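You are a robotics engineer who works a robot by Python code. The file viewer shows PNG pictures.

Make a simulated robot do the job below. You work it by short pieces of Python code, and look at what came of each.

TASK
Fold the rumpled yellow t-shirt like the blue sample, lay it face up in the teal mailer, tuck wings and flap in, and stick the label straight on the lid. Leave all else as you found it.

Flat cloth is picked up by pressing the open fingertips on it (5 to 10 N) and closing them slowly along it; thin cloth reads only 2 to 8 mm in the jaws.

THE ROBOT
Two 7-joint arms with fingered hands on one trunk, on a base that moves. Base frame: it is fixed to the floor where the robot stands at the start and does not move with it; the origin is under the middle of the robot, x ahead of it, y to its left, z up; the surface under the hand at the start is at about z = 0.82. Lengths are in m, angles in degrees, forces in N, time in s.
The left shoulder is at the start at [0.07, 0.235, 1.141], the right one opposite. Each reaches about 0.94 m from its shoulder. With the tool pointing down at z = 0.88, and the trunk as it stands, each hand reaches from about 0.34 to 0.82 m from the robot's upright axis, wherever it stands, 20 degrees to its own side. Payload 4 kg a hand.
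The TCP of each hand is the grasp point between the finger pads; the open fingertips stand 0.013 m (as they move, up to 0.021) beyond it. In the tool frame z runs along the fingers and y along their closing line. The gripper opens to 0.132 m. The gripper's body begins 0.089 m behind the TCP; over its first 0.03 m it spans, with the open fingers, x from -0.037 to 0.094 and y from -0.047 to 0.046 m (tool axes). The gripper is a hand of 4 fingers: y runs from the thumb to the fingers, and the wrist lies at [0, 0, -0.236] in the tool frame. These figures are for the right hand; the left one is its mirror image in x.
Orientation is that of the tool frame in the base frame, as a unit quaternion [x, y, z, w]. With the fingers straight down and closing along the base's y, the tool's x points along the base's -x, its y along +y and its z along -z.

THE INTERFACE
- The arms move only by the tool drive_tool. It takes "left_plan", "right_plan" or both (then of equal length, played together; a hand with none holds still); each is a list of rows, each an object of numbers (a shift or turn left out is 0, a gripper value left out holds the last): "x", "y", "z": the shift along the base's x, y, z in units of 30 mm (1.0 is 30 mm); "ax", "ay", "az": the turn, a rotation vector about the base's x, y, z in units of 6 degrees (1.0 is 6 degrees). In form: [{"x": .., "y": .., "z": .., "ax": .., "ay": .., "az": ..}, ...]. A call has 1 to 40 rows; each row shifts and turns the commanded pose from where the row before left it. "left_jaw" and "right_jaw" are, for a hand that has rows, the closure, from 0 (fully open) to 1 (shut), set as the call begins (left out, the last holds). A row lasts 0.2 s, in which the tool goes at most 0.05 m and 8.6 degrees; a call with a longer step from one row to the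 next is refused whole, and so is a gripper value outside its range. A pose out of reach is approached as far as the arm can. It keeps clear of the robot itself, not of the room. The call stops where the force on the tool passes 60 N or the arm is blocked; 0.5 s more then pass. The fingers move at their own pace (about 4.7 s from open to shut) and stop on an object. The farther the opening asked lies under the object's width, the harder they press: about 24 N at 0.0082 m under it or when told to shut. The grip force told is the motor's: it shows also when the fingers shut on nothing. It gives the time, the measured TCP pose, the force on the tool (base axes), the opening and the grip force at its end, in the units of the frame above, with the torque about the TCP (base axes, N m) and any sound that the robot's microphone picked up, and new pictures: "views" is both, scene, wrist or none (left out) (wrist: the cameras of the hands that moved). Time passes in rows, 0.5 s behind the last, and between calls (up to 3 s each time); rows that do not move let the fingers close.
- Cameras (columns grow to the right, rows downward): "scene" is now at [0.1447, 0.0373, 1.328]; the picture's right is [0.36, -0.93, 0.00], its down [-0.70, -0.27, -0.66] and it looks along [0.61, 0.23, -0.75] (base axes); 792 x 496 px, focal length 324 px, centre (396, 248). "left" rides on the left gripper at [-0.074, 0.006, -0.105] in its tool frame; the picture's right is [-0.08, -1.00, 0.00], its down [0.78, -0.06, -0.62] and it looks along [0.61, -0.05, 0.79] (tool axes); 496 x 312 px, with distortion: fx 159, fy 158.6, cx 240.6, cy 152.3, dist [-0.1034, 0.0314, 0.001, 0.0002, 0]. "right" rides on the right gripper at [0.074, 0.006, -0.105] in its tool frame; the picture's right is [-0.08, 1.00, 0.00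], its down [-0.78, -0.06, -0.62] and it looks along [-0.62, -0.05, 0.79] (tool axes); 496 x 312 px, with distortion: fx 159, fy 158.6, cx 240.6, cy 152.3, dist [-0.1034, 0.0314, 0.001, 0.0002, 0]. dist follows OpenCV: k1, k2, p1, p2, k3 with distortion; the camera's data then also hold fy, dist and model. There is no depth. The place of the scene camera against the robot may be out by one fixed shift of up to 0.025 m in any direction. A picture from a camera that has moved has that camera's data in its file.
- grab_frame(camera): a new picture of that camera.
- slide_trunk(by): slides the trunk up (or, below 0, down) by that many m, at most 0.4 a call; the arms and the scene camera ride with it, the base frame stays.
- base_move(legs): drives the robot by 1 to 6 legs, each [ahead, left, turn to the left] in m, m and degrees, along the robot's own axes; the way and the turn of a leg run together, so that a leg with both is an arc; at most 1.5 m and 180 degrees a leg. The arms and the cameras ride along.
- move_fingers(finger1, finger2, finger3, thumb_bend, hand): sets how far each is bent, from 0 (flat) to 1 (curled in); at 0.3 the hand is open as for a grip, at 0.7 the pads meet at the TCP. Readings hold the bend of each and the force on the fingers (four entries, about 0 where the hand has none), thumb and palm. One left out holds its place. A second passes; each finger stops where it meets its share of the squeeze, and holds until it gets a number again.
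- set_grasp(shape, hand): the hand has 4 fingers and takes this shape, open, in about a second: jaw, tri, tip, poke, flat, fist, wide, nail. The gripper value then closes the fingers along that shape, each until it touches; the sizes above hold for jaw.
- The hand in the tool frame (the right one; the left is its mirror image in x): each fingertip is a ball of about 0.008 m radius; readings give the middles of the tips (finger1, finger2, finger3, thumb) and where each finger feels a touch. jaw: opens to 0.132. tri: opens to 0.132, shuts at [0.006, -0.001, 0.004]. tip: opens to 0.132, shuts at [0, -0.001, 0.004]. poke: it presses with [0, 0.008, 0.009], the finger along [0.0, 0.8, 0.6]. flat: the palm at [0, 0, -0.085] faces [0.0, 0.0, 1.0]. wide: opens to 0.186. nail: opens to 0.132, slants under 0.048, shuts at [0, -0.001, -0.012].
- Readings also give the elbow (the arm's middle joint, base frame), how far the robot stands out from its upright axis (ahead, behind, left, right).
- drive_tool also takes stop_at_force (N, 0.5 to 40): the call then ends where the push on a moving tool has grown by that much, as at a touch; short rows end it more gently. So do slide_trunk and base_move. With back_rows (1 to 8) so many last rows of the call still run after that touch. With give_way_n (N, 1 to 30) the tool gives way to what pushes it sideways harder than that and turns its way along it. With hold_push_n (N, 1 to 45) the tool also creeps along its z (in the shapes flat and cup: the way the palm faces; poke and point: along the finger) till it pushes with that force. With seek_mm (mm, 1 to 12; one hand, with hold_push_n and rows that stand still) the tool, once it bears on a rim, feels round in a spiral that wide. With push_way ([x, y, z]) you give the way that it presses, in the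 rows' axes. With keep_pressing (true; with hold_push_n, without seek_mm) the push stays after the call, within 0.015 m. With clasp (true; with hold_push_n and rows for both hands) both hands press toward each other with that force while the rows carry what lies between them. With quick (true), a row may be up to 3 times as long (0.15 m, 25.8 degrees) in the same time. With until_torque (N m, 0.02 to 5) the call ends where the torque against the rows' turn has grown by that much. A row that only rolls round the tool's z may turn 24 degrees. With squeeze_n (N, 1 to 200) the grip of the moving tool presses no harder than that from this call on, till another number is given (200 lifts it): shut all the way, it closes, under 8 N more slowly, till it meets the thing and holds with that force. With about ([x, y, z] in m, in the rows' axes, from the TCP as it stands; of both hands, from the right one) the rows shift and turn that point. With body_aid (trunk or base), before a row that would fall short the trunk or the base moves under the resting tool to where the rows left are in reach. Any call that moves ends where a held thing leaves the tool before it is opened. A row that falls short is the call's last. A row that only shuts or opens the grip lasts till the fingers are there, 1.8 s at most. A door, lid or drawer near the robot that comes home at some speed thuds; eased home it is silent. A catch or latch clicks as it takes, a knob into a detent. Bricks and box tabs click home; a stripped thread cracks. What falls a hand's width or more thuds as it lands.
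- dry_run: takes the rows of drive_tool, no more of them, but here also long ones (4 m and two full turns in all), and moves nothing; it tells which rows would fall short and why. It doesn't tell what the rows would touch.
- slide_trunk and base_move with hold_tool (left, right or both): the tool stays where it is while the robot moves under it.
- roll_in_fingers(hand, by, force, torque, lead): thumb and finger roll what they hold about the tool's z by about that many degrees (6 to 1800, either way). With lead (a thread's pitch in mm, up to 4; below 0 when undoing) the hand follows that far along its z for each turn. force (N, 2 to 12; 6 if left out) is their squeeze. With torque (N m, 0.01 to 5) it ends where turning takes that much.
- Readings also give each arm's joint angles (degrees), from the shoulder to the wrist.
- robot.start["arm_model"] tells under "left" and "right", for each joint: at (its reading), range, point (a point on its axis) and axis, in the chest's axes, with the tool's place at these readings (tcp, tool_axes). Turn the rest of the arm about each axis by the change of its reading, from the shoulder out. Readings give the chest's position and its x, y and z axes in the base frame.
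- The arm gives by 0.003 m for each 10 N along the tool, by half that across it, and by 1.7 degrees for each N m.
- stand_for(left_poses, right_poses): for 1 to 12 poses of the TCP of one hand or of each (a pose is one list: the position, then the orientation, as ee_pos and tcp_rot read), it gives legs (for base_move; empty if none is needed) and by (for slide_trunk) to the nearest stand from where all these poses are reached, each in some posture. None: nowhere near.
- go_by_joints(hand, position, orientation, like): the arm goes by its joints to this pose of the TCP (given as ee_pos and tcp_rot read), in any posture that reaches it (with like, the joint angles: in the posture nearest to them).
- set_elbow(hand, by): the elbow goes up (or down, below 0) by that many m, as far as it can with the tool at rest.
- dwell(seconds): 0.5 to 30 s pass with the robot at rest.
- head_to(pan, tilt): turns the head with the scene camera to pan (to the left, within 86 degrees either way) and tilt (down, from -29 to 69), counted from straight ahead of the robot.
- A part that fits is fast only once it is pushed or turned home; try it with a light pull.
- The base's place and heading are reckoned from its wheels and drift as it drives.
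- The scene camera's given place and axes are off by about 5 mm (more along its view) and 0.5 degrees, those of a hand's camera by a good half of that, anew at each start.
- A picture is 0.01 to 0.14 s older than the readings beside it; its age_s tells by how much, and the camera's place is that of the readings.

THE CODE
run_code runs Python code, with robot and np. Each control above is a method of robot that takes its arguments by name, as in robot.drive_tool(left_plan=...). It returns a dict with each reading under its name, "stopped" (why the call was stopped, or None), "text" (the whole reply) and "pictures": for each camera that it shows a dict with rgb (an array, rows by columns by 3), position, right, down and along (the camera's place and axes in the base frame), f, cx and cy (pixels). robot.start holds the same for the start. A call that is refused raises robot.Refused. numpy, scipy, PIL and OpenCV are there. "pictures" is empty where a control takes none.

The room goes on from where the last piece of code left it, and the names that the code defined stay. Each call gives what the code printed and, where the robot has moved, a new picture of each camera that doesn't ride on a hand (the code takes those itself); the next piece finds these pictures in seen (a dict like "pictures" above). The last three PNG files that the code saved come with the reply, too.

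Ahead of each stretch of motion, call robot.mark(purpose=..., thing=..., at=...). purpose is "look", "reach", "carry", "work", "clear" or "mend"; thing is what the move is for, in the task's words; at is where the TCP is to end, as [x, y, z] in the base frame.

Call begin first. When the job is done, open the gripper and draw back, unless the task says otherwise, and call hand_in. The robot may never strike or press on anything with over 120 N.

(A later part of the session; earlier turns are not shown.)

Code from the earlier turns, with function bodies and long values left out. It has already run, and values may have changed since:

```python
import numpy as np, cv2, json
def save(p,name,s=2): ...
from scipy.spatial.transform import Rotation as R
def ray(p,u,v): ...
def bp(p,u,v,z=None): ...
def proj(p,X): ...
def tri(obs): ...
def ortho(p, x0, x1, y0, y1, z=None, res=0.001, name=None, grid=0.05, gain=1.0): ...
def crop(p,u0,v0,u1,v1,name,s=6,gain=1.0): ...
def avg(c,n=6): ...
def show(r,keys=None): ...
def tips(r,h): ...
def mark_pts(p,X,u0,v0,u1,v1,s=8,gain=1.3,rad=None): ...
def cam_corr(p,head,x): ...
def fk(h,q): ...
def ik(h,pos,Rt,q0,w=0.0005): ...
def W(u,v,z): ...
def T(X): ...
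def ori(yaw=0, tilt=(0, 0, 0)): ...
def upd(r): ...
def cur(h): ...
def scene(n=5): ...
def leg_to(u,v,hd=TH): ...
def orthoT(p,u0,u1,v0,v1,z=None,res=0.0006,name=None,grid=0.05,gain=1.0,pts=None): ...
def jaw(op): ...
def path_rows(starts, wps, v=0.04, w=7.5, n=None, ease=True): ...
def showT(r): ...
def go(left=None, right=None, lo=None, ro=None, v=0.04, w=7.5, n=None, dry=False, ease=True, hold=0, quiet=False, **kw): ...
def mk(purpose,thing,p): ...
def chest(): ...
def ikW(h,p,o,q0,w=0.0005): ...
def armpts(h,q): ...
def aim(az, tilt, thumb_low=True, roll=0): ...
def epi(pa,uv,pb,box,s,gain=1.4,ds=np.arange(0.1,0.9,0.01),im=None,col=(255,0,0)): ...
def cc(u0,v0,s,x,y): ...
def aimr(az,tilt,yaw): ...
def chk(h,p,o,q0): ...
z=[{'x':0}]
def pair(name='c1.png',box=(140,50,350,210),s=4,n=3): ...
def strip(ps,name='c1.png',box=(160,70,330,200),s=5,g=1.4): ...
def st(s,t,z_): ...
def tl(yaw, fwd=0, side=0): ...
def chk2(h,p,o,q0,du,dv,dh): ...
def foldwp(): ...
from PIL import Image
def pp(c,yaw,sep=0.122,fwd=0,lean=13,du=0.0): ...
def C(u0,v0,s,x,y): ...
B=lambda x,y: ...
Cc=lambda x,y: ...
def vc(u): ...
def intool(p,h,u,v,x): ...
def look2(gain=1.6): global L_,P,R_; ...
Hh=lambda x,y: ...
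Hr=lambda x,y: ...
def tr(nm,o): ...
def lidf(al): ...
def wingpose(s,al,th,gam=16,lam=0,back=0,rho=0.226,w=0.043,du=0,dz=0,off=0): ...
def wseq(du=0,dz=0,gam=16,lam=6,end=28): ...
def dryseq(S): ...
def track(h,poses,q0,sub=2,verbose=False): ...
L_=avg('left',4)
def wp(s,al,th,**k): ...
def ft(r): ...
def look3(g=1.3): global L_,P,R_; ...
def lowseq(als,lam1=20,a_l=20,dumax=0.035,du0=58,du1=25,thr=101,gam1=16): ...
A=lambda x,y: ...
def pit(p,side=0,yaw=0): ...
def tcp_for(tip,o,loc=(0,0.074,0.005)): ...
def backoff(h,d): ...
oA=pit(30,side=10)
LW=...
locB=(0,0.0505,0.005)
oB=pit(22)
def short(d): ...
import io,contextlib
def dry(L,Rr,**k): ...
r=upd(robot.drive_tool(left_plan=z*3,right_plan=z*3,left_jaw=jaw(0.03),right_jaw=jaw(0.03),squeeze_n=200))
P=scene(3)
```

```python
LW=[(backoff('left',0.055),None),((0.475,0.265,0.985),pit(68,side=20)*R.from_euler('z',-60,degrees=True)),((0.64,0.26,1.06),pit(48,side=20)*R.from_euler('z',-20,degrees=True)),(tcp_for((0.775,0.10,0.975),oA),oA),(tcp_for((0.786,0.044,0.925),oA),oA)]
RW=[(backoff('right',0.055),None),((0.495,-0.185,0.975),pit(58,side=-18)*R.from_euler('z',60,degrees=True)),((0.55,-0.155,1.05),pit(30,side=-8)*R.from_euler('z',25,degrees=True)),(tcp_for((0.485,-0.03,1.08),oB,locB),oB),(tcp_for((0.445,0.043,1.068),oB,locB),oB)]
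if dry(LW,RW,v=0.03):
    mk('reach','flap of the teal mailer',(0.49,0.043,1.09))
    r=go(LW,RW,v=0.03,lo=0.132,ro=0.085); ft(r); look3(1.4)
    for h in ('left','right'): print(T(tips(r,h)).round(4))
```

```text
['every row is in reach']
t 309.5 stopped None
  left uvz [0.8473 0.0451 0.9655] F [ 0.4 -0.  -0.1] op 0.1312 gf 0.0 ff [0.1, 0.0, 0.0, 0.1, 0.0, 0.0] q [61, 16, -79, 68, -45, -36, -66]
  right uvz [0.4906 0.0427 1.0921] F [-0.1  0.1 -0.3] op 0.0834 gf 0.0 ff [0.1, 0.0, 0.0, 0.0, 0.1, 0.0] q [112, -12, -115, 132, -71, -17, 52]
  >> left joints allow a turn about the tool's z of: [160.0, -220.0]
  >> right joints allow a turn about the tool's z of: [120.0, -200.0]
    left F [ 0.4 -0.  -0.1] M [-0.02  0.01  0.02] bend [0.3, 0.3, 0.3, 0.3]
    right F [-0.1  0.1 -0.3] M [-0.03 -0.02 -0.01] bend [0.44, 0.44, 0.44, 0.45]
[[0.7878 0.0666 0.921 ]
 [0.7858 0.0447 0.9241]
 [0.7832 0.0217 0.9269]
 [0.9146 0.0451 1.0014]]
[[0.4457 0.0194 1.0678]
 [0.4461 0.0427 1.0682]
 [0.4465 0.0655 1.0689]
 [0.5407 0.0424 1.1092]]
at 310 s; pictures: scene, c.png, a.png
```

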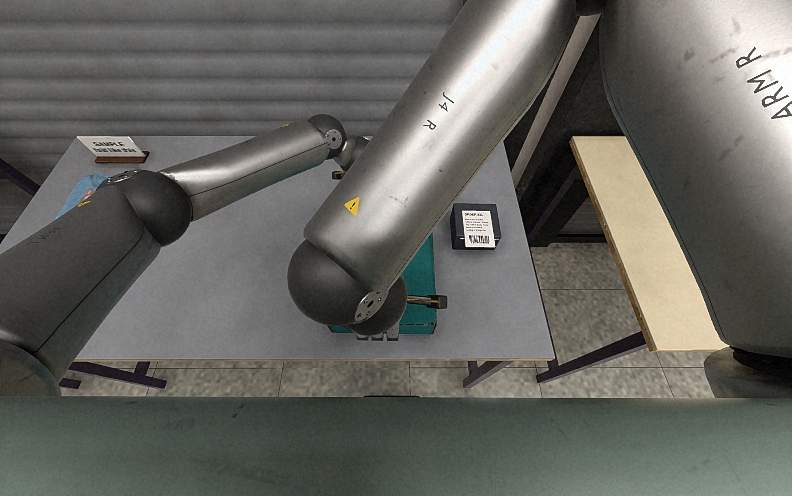

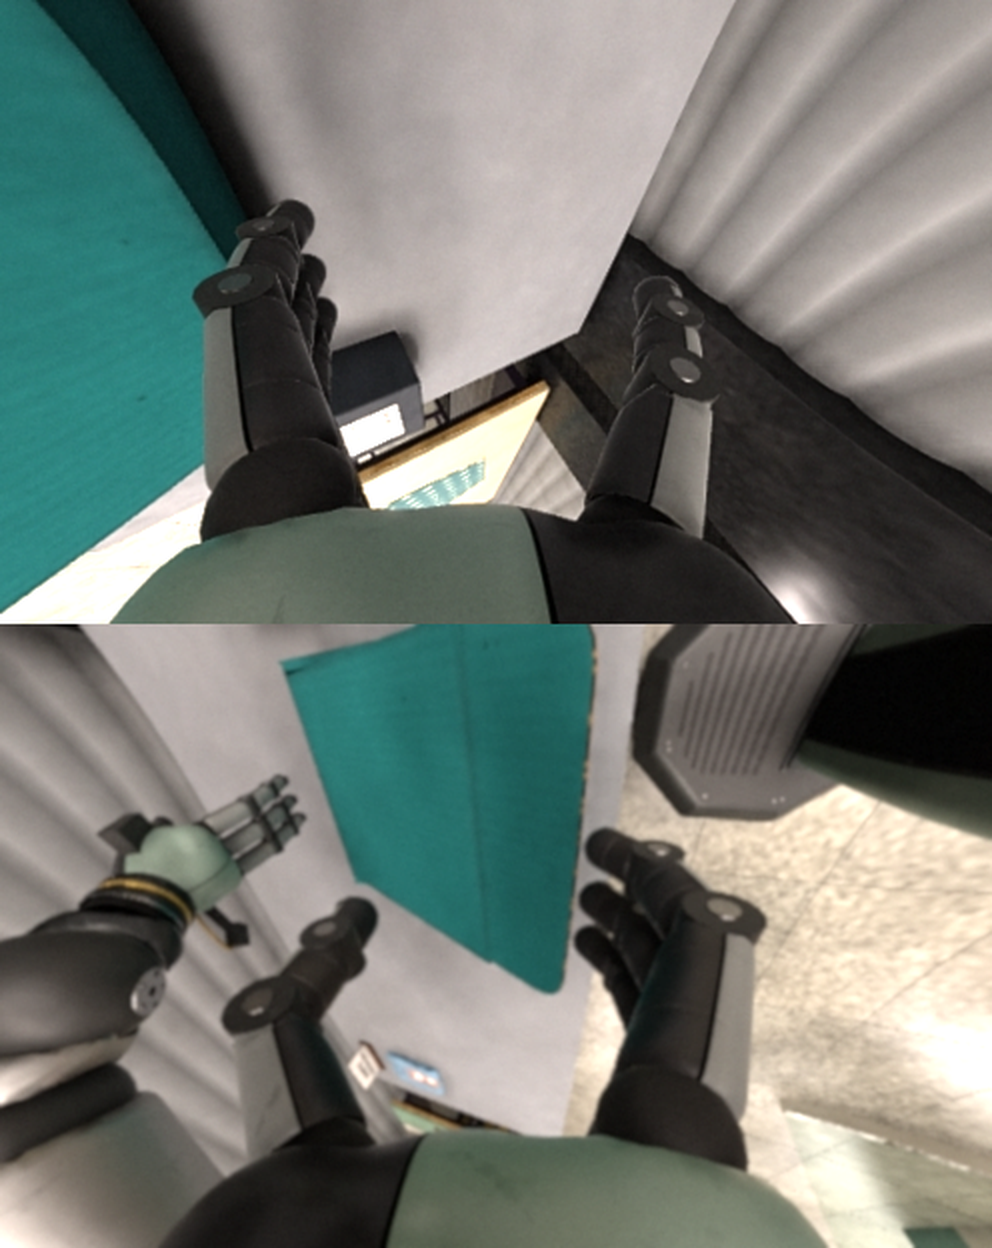

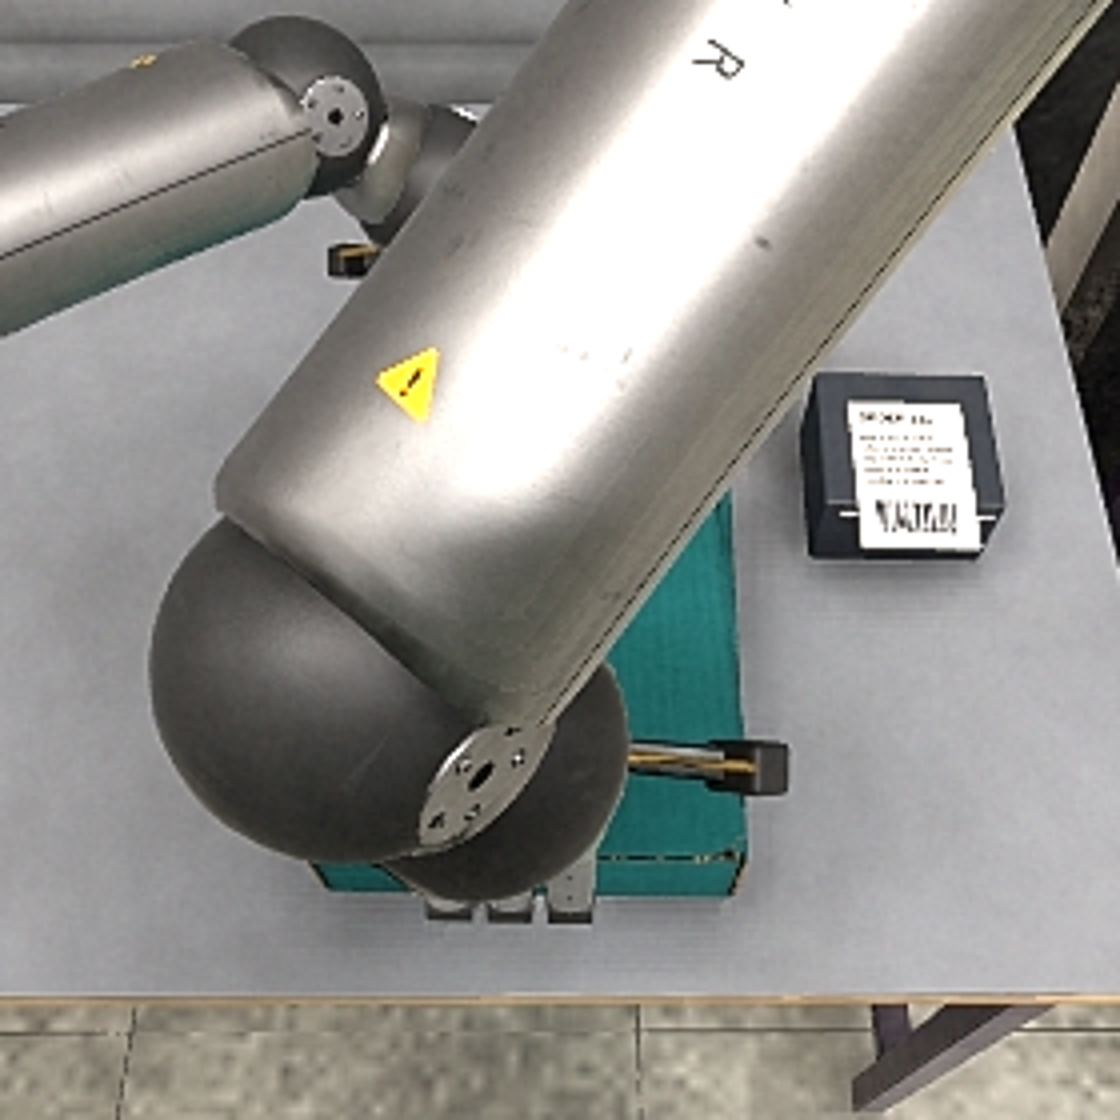

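```python
R_=avg('right',6); crop(R_,130,0,330,200,'a.png',6,1.5)
A=lambda x,y:C(250,110,4,x,y)
for nm,uv in (('BR',(281,661)),('BL',(356,881))): print(nm,T(bp(R_,*Hr(*uv),0.898)).round(4))
for zz in (1.0,1.005,1.01,1.015): print(zz,'crease',T(bp(R_,*Hr(463,635),zz)).round(4),T(bp(R_,*Hr(476,800),zz)).round(4),T(bp(R_,*Hr(491,962),zz)).round(4))
for zz in (1.025,1.03,1.035,1.04): print(zz,'edge',T(bp(R_,*Hr(593,690),zz)).round(4),T(bp(R_,*Hr(582,820),zz)).round(4),T(bp(R_,*Hr(568,950),zz)).round(4),'scene',T(bp(P,*A(640,860),zz)).round(4))
print('FRb',T(bp(P,*A(733,897),0.82)).round(4),'FLb',T(bp(P,*A(328,891),0.82)).round(4))
for uv in ((30,20),(130,130),(215,250)): print('L hinge',T(bp(L_,*Hh(*uv),0.898)).round(4))
```

```text
BR [ 0.7766 -0.0787  0.898 ]
BL [0.7759 0.1749 0.898 ]
1.0 crease [ 0.5303 -0.0573  1.    ] [0.5311 0.0257 1.    ] [0.5301 0.1678 1.    ]
1.005 crease [ 0.5281 -0.0566  1.005 ] [0.5288 0.0241 1.005 ] [0.5278 0.1625 1.005 ]
1.01 crease [ 0.5258 -0.056   1.01  ] [0.5266 0.0226 1.01  ] [0.5256 0.1572 1.01  ]
1.015 crease [ 0.5236 -0.0553  1.015 ] [0.5243 0.0211 1.015 ] [0.5234 0.1519 1.015 ]
1.025 edge [ 0.4627 -0.03    1.025 ] [0.4622 0.0255 1.025 ] [0.462  0.1135 1.025 ] scene [ 0.4546 -0.0154  1.025 ]
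1.03 edge [ 0.4622 -0.0301  1.03  ] [0.4617 0.0237 1.03  ] [0.4615 0.1091 1.03  ] scene [ 0.4532 -0.0152  1.03  ]
1.035 edge [ 0.4617 -0.0301  1.035 ] [0.4612 0.022  1.035 ] [0.461  0.1046 1.035 ] scene [ 0.4517 -0.0149  1.035 ]
1.04 edge [ 0.4611 -0.0302  1.04  ] [0.4607 0.0202 1.04  ] [0.4605 0.1002 1.04  ] scene [ 0.4502 -0.0147  1.04  ]
FRb [ 0.4936 -0.082   0.82  ] FLb [0.492  0.1678 0.82  ]
L hinge [0.7507 0.1199 0.898 ]
L hinge [0.7516 0.0977 0.898 ]
L hinge [0.7522 0.0491 0.898 ]
at 310 s; pictures: a.png
```

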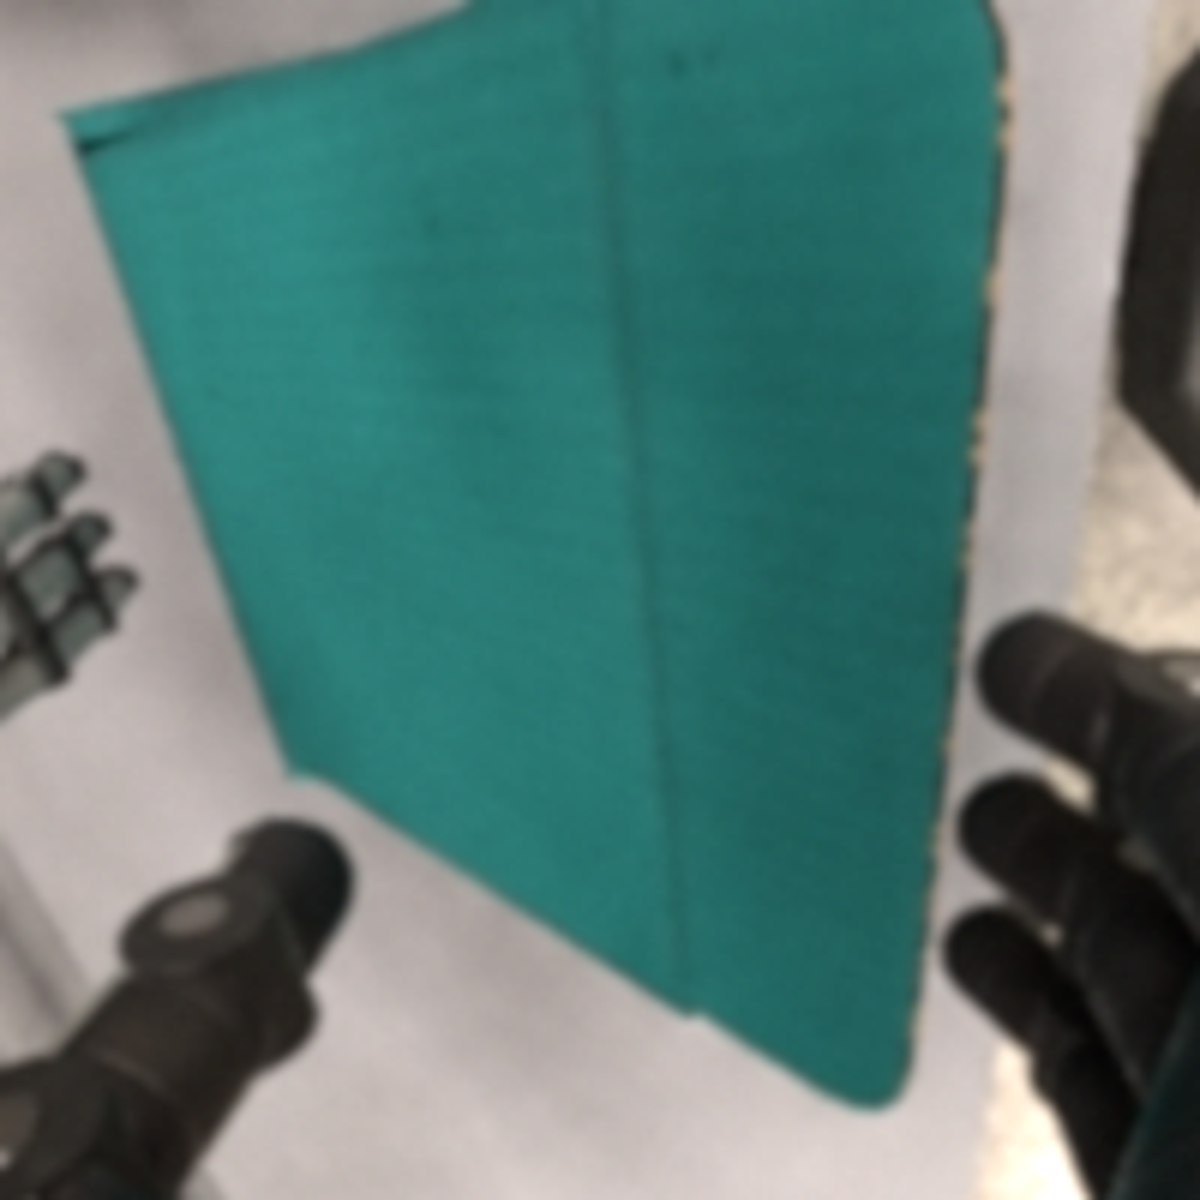

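```python
im=mark_pts(R_,tips(r,'right'),150,90,330,190,s=9,rad=0.008,gain=2.0)
Image.fromarray(im).save('a.png')
L_=avg('left',4)
Image.fromarray(mark_pts(L_,tips(r,'left'),80,80,370,200,s=6,rad=0.008,gain=1.8)).save('b.png')
Image.fromarray(mark_pts(R_,tips(r,'left'),100,60,180,120,s=14,rad=0.008,gain=1.5)).save('c.png')
```

```text
at 310 s; pictures: a.png, b.png, c.png
```

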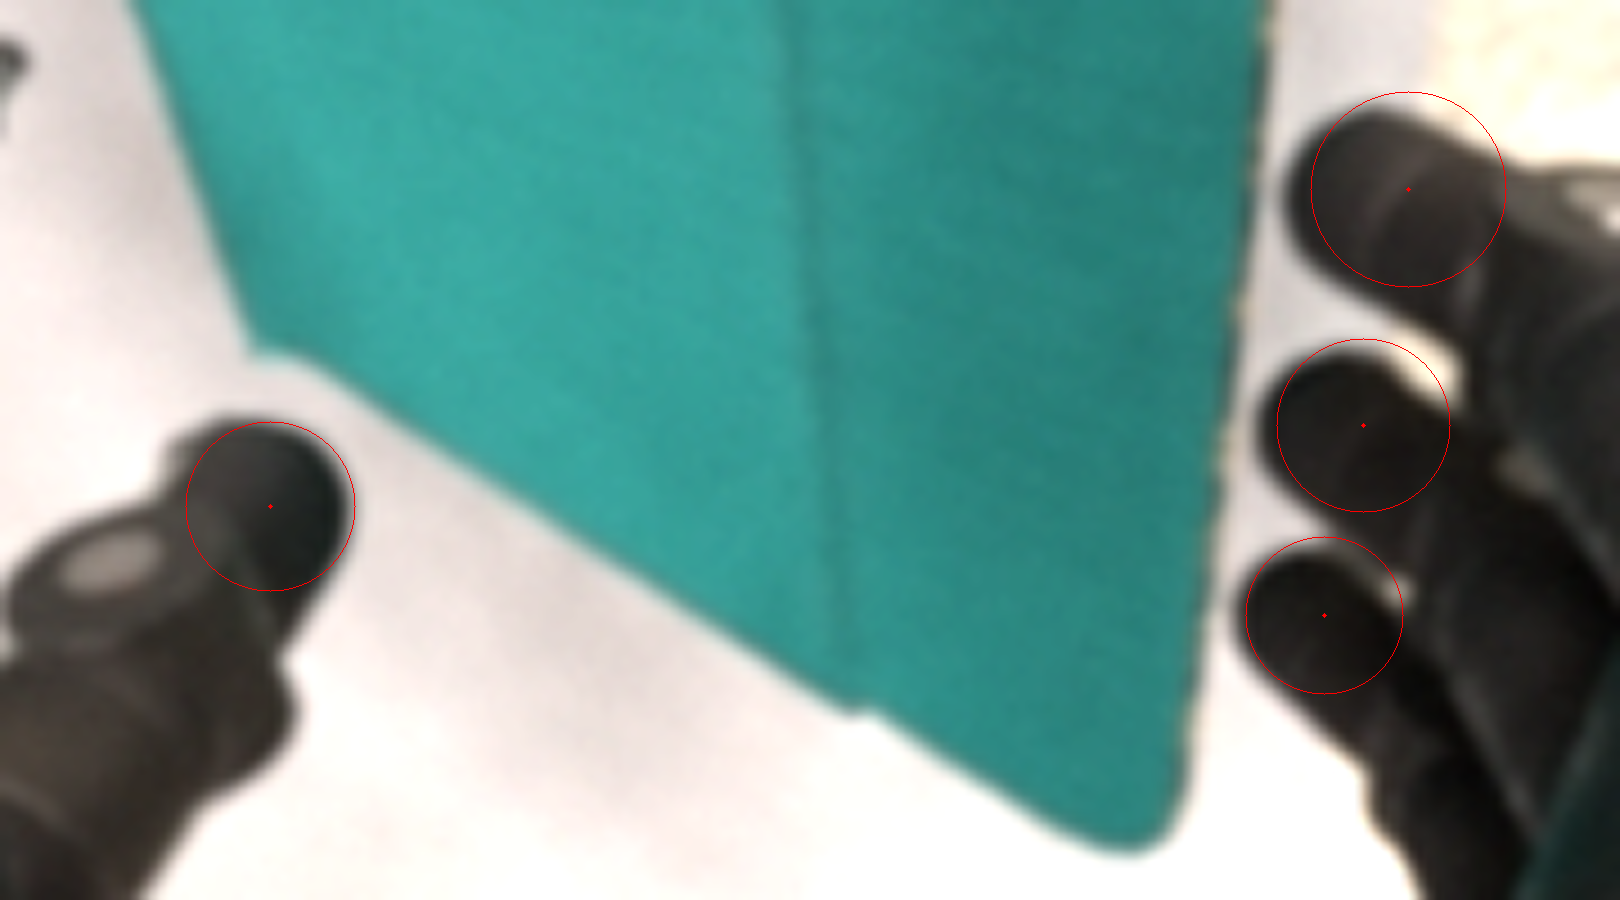

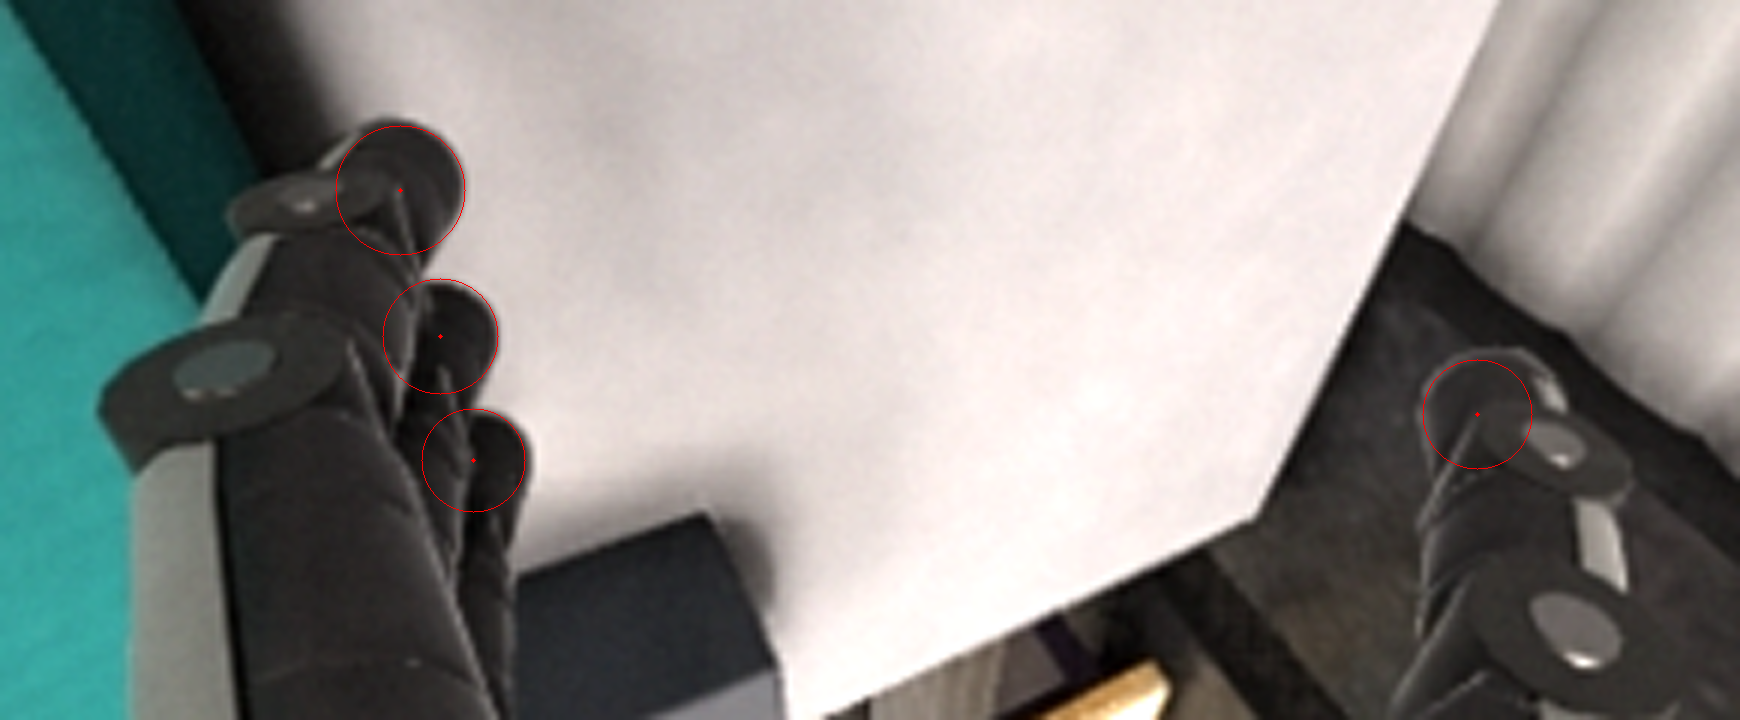

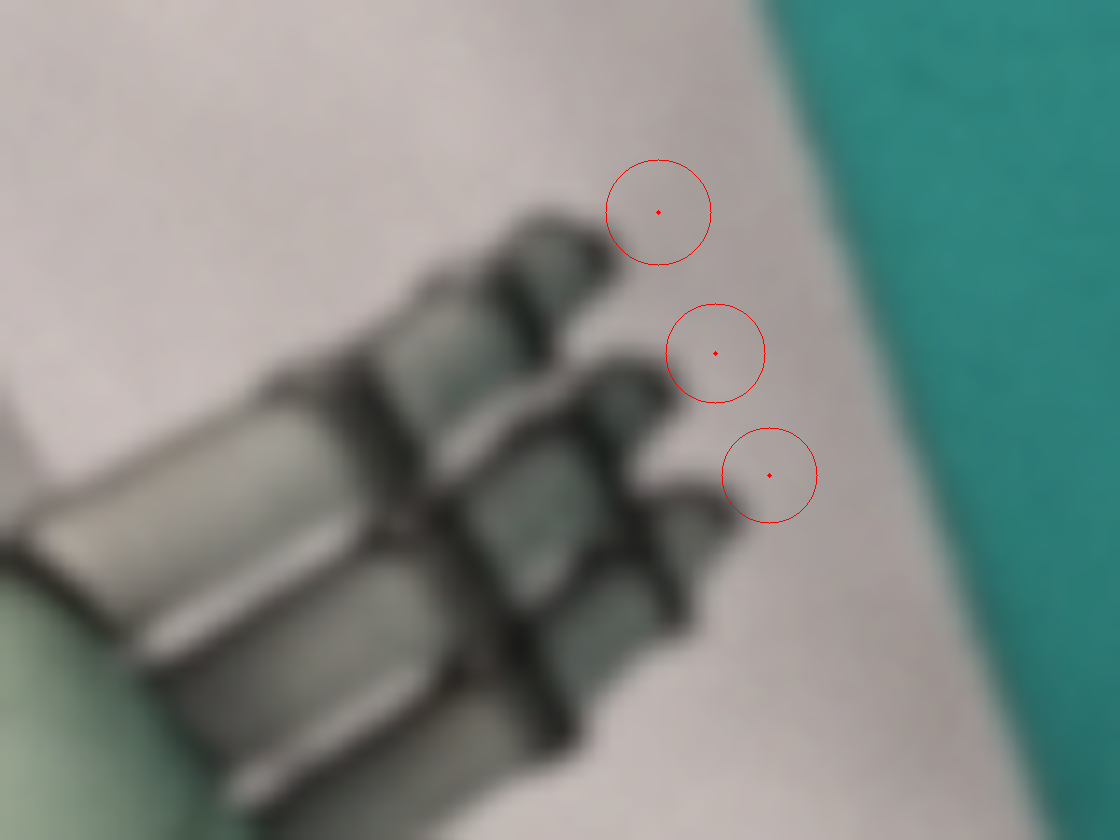

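```python
HB=np.array([0.764,0.9005]); VB=0.0445
def ball(al,ph,pitch,psi0=40,pre=0.004,d=None):
    a=np.radians(al); b=np.radians(al-ph)
    cr=HB+0.263*np.array([-np.cos(a),np.sin(a)])
    t=np.array([-np.cos(b),np.sin(b)]); n=np.array([np.sin(b),np.cos(b)])
    rel=ph-(pitch-22); psi=np.radians(max(0,psi0-rel))
    dd=0.069-0.008*np.radians(max(0,rel-psi0)) if d is None else d
    c=cr+dd*t+0.008*(np.cos(psi)*n+np.sin(psi)*t)
    rad=(HB-c)/np.linalg.norm(HB-c)
    return c+pre*rad
def Bpose(al,ph,pitch,**k):
    c=ball(al,ph,pitch,**k); o=pit(pitch); return tcp_for((c[0],VB,c[1]),o,(0,0.0497,0.005)),o
print(r['right_fingertips'])
for ph in (0,15,30,55,90,128): print(ph,ball(24,ph,22 if ph<60 else 34,pre=0 if ph==0 else 0.004).round(4))
b0=ball(24,0,22,pre=0)
LW=[(tcp_for((0.779,0.044,0.895),oA),oA),(tcp_for((0.770,0.044,0.883),oA),oA)]
RW=[(tcp_for((b0[0]-0.002,VB,b0[1]+0.012),oB,(0,0.0497,0.005)),oB),(tcp_for((b0[0],VB,b0[1]+0.001),oB,(0,0.0497,0.005)),oB)]
R3=[Bpose(24,ph,22+max(0,ph-40)/88*14) for ph in (12,25,40,55,75,95,112,128)]
dry(None,RW+R3,v=0.012)
r=go(LW,RW,v=0.012); ft(r); look3(1.4)
```

```text
[[0.0233, 0.0508, 0.0054], [0.0, 0.0503, 0.0052], [-0.0228, 0.0497, 0.0048], [0.0002, -0.0528, 0.0032]]
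0 [0.4585 1.0432]
15 [0.4571 1.0245]
30 [0.4567 1.0066]
55 [0.4661 0.9789]
90 [0.4945 0.9518]
128 [0.534  0.9481]
['every row is in reach']
t 311.1 stopped None
  left uvz [0.8317 0.0444 0.9248] F [0.1 0.2 0.3] op 0.1312 gf 0.0 ff [0.0, 0.1, 0.0, 0.0, 0.1, 0.1] q [58, 16, -82, 67, -39, -36, -68]
  right uvz [0.5022 0.0449 1.0672] F [-0.9  0.5  0.7] op 0.0834 gf 0.1 ff [0.6, 0.3, 0.2, 0.0, 0.0, 0.0] q [108, -12, -119, 128, -69, -20, 48]
  >> left joints allow a turn about the tool's z of: [150.0, -200.0]
  >> right joints allow a turn about the tool's z of: [120.0, -160.0]
    left F [0.1 0.2 0.3] M [-0.03  0.01  0.01] bend [0.3, 0.3, 0.3, 0.3]
    right F [-0.9  0.5  0.7] M [-0.04  0.02 -0.03] bend [0.44, 0.44, 0.44, 0.45]
at 311 s; pictures: scene, c.png, a.png
```

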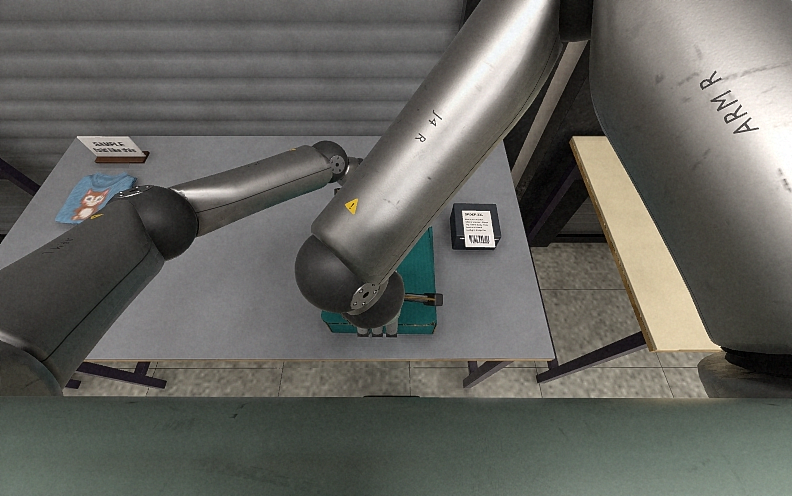

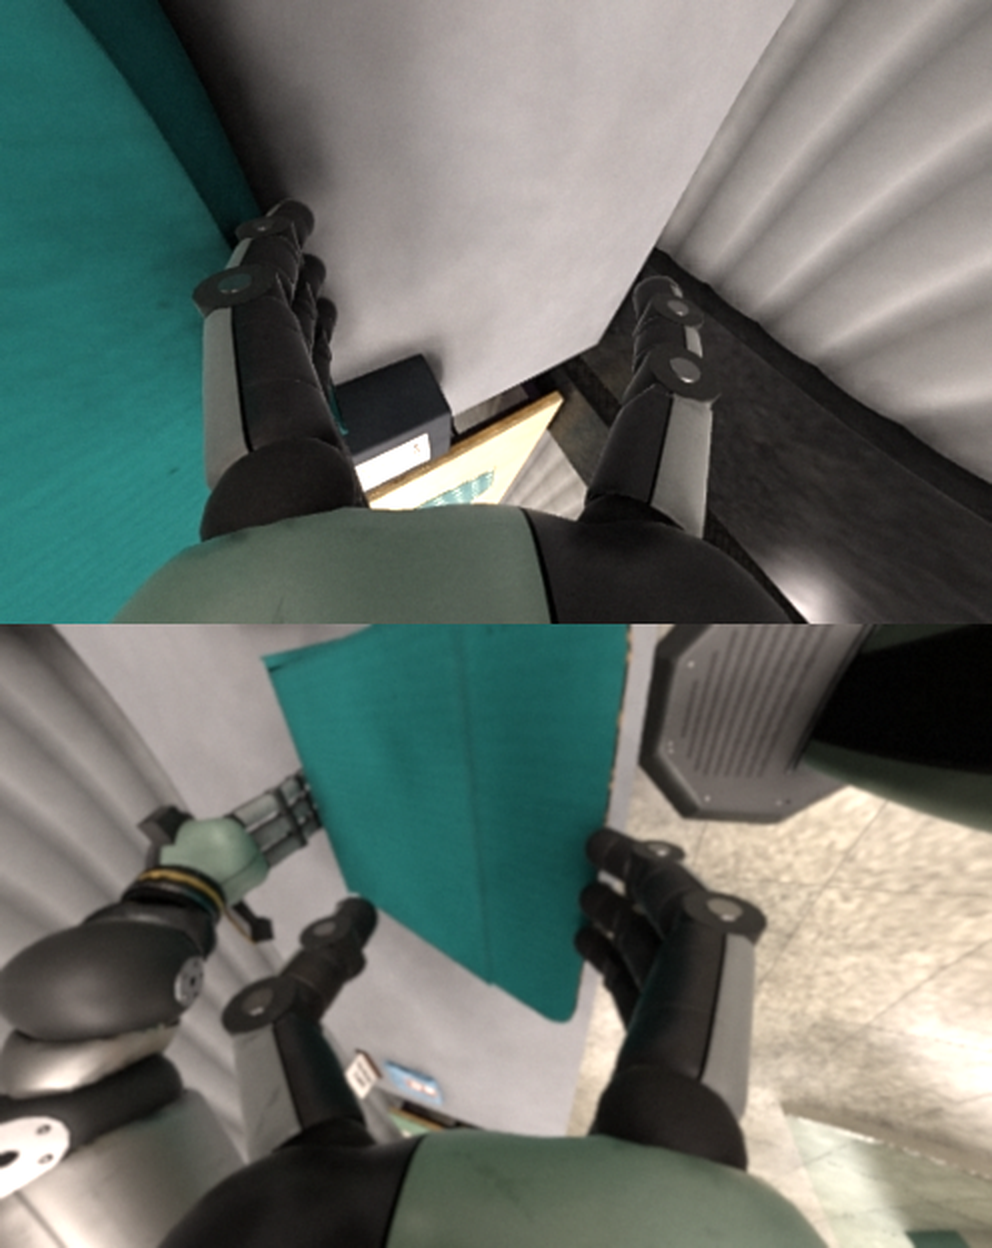

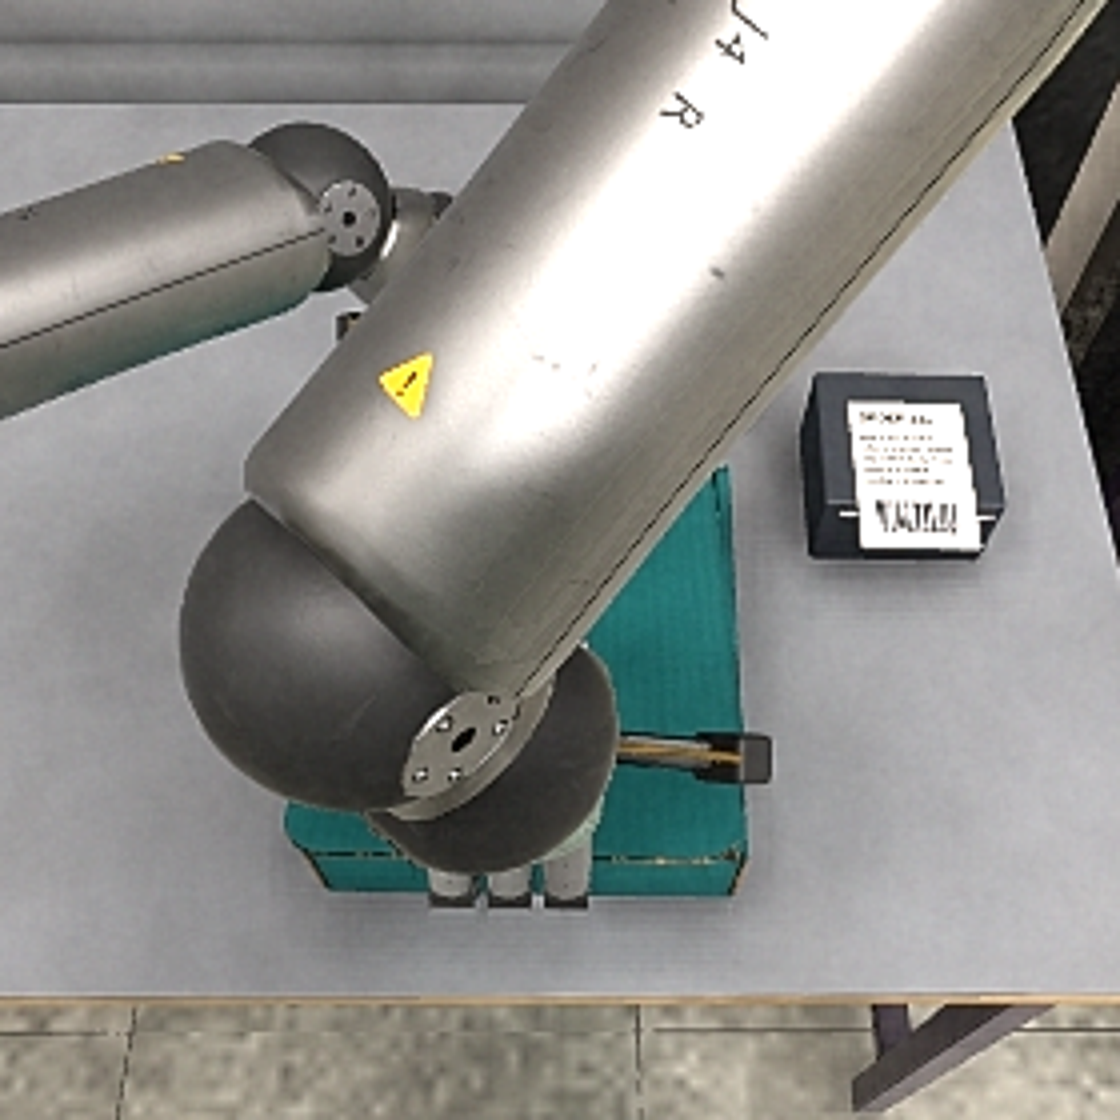

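```python
mk('work','fold the flap of the teal mailer',(0.575,0.044,0.98))
r=go(None,R3[:4],v=0.008); ft(r); look3(1.4)
```

```text
t 313.7 stopped None
  left uvz [0.8377 0.0447 0.9292] F [14.3 -0.2  3.1] op 0.1312 gf 0.0 ff [5.9, 4.0, 4.2, 0.0, 0.1, 0.0] q [58, 16, -82, 66, -39, -36, -68]
  right uvz [0.5002 0.0444 1.0034] F [-16.9  -0.3   3.5] op 0.0902 gf 0.0 ff [6.4, 6.5, 6.5, 0.0, 0.1, 0.1] q [97, -14, -126, 121, -69, -29, 45]
  >> right joints allow a turn about the tool's z of: [130.0, -90.0]
    left F [14.3 -0.2  3.1] M [ 0.04 -0.21 -0.01] bend [0.31, 0.32, 0.31, 0.3]
    right F [-16.9  -0.3   3.5] M [-0.03  0.69 -0.01] bend [0.42, 0.42, 0.42, 0.43]
at 314 s; pictures: scene, c.png, a.png
```

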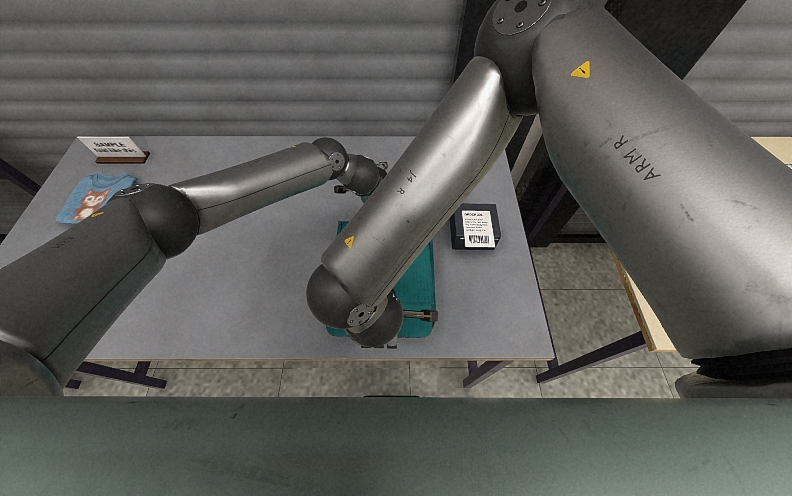

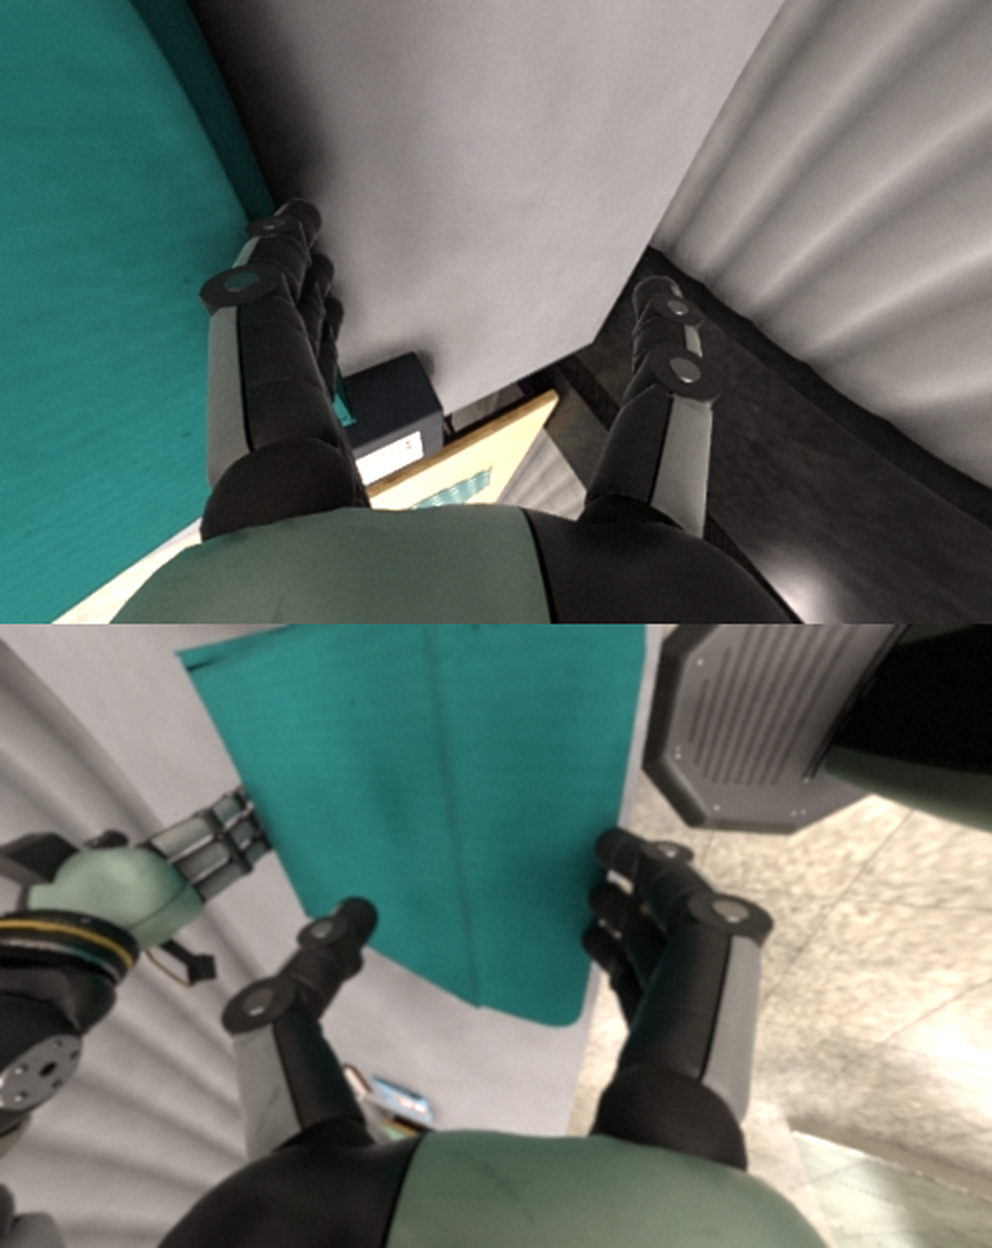

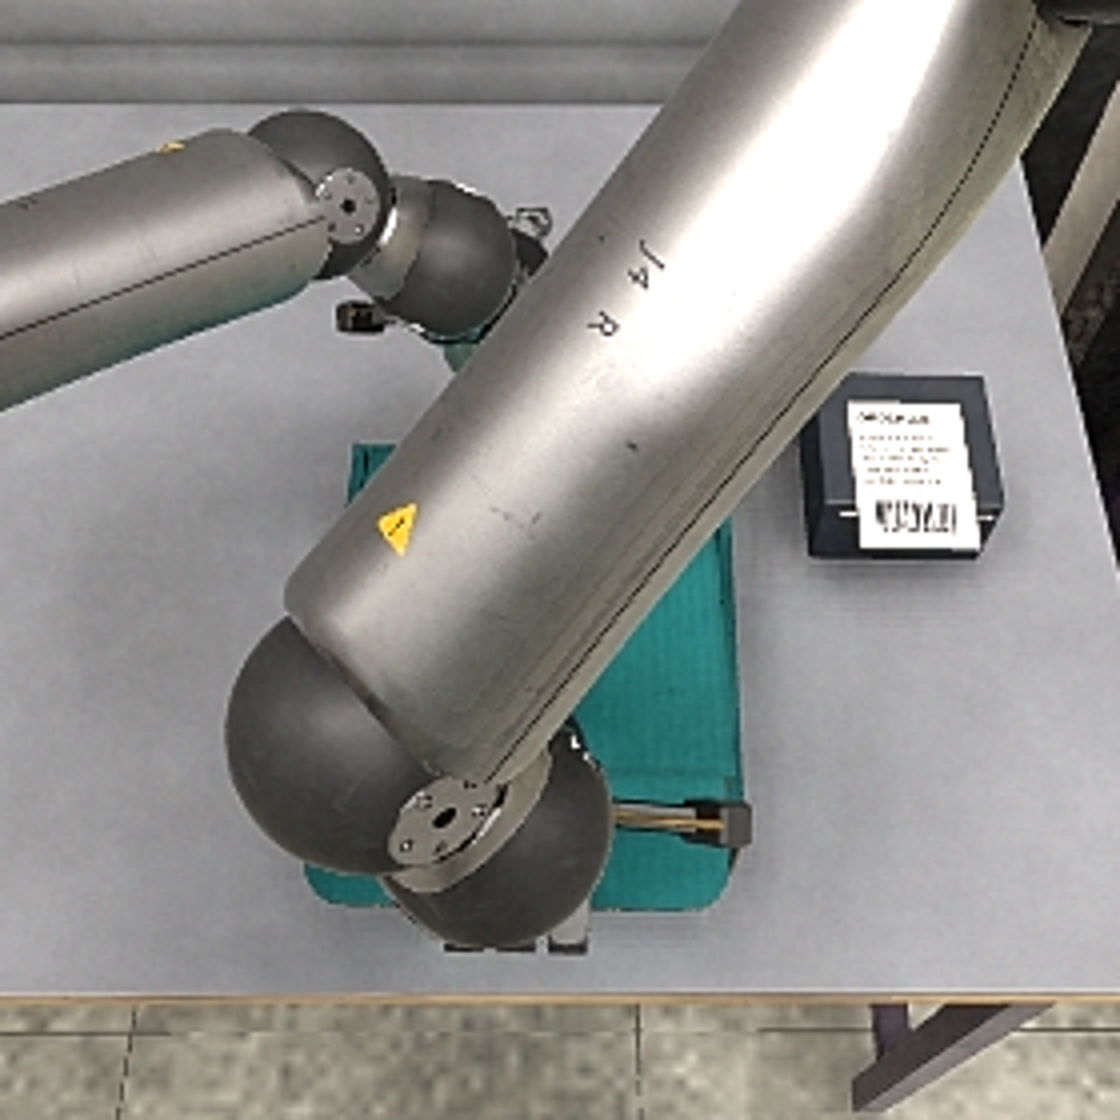

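```python
R_=avg('right',6); crop(R_,70,0,340,215,'a.png',5,1.6)
def bpR(x,y,zz): return T(bp(R_,x+1.8,y-0.7,zz)).round(4)
for zz in (0.955,0.965,0.975,0.985): print(zz,'crease',bpR(*Hr(427,632),zz),bpR(*Hr(480,1005),zz),'edge',bpR(*Hr(644,650),zz),bpR(*Hr(628,790),zz),bpR(*Hr(588,995),zz),'side',bpR(*Hr(545,1024),zz))
print('BR',bpR(*Hr(176,654),0.9005))
print(T(tips(r,'right')).round(4))
A=lambda x,y:C(250,110,4,x,y)
for zz in (0.955,0.965,0.975): print(zz,'scene crease',T(bp(P,*A(735,780),zz)).round(4),'edge',T(bp(P,*A(660,911),zz)).round(4),T(bp(P,*A(360,907),zz)).round(4))
print(T(bp(P,*A(353,443),0.898)).round(4))
```

```text
0.955 crease [ 0.5342 -0.0525  0.955 ] [0.5285 0.1724 0.955 ] edge [ 0.454  -0.0393  0.955 ] [0.4512 0.006  0.955 ] [0.4506 0.1313 0.955 ] side [0.4759 0.1739 0.955 ]
0.965 crease [ 0.5287 -0.0509  0.965 ] [0.5234 0.1585 0.965 ] edge [ 0.454  -0.0386  0.965 ] [0.4514 0.0035 0.965 ] [0.4509 0.1202 0.965 ] side [0.4744 0.1598 0.965 ]
0.975 crease [ 0.5232 -0.0493  0.975 ] [0.5183 0.1445 0.975 ] edge [ 0.4541 -0.0379  0.975 ] [0.4517 0.0011 0.975 ] [0.4512 0.1091 0.975 ] side [0.473  0.1457 0.975 ]
0.985 crease [ 0.5177 -0.0478  0.985 ] [0.5132 0.1305 0.985 ] edge [ 0.4541 -0.0373  0.985 ] [ 0.4519 -0.0014  0.985 ] [0.4515 0.0979 0.985 ] side [0.4715 0.1317 0.985 ]
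BR [ 0.7862 -0.0766  0.9005]
[[0.452  0.0208 0.9785]
 [0.4526 0.0442 0.9781]
 [0.4517 0.0678 0.978 ]
 [0.5502 0.0444 1.0206]]
0.955 scene crease [ 0.5195 -0.07    0.955 ] edge [ 0.4486 -0.029   0.955 ] [0.4474 0.1241 0.955 ]
0.965 scene crease [ 0.5159 -0.0687  0.965 ] edge [ 0.446  -0.0284  0.965 ] [0.4448 0.1224 0.965 ]
0.975 scene crease [ 0.5122 -0.0675  0.975 ] edge [ 0.4434 -0.0278  0.975 ] [0.4423 0.1207 0.975 ]
[0.7729 0.1713 0.898 ]
at 314 s; pictures: a.png
```

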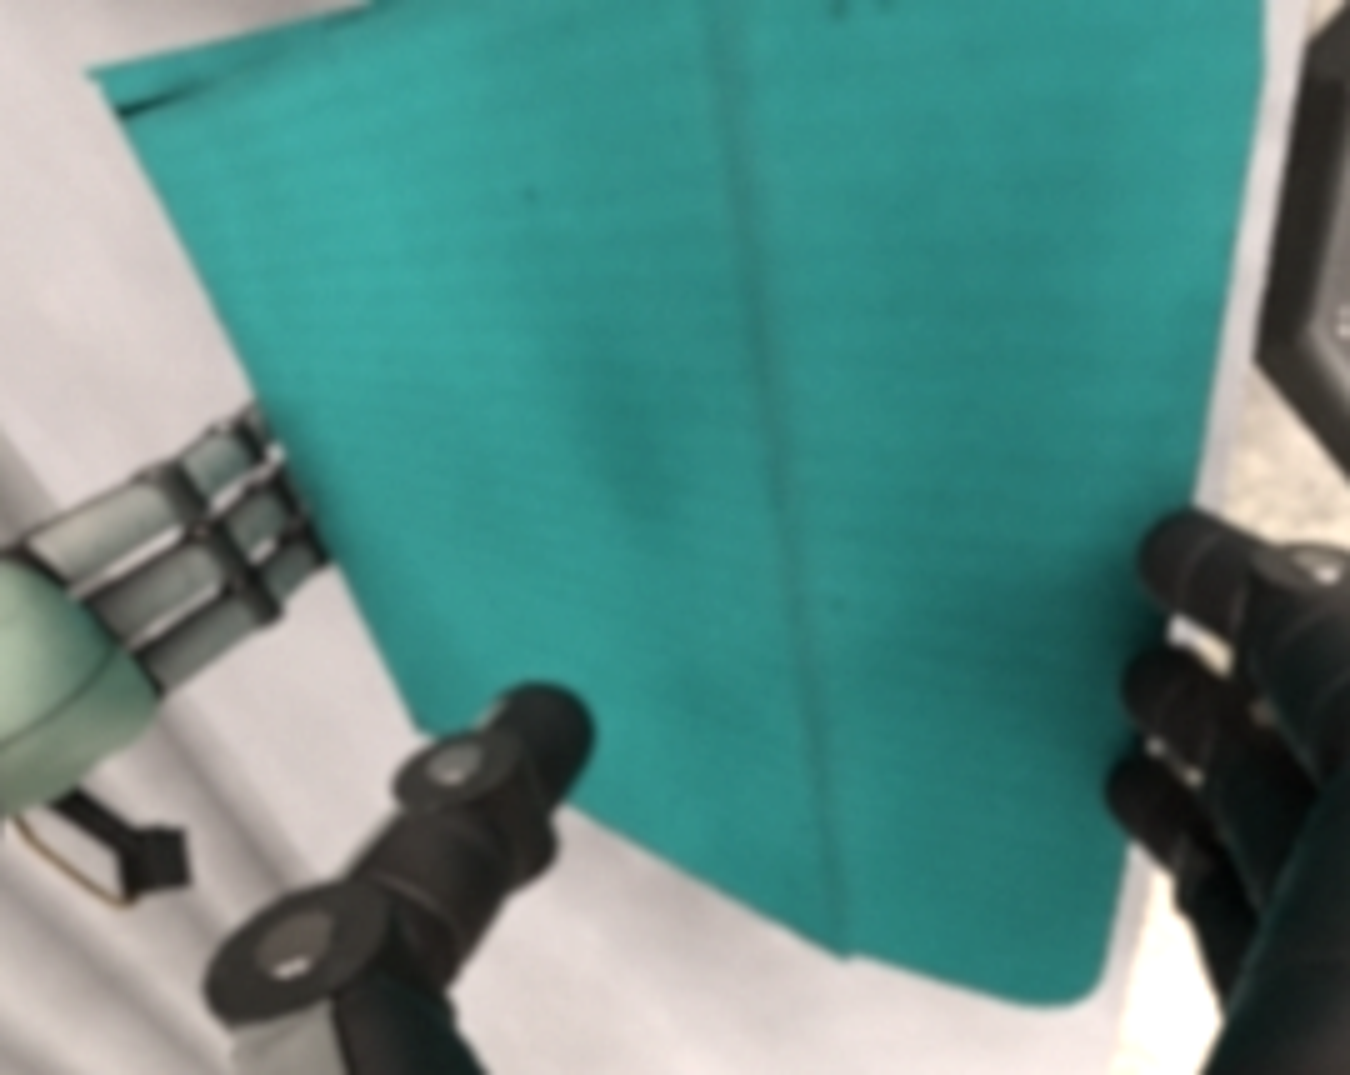

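```python
r=go(None,[Bpose(24,66,26)],n=5,stop_at_force=7); ft(r); print(T(tips(r,'right')).round(4)); look3(1.4)
```

```text
t 315.3 stopped None
  left uvz [0.8335 0.0442 0.9265] F [ 3.5 -0.1  2.1] op 0.1312 gf 0.0 ff [0.8, 0.2, 2.4, 0.0, 0.0, 0.0] q [58, 16, -81, 66, -40, -35, -68]
  right uvz [0.5239 0.044  0.9949] F [-2.2 -0.6  1.5] op 0.077 gf 0.1 ff [0.9, 0.6, 1.2, 0.0, 0.0, 0.0] q [95, -15, -128, 118, -72, -34, 46]
  >> right joints allow a turn about the tool's z of: [130.0, -80.0]
    left F [ 3.5 -0.1  2.1] M [0.01 0.17 0.03] bend [0.26, 0.24, 0.26, 0.25]
    right F [-2.2 -0.6  1.5] M [-0.02  0.08  0.03] bend [0.48, 0.48, 0.48, 0.46]
[[0.4868 0.0209 0.9689]
 [0.4869 0.0437 0.9689]
 [0.487  0.067  0.9687]
 [0.572  0.044  1.0174]]
at 316 s; pictures: scene, c.png, a.png
```

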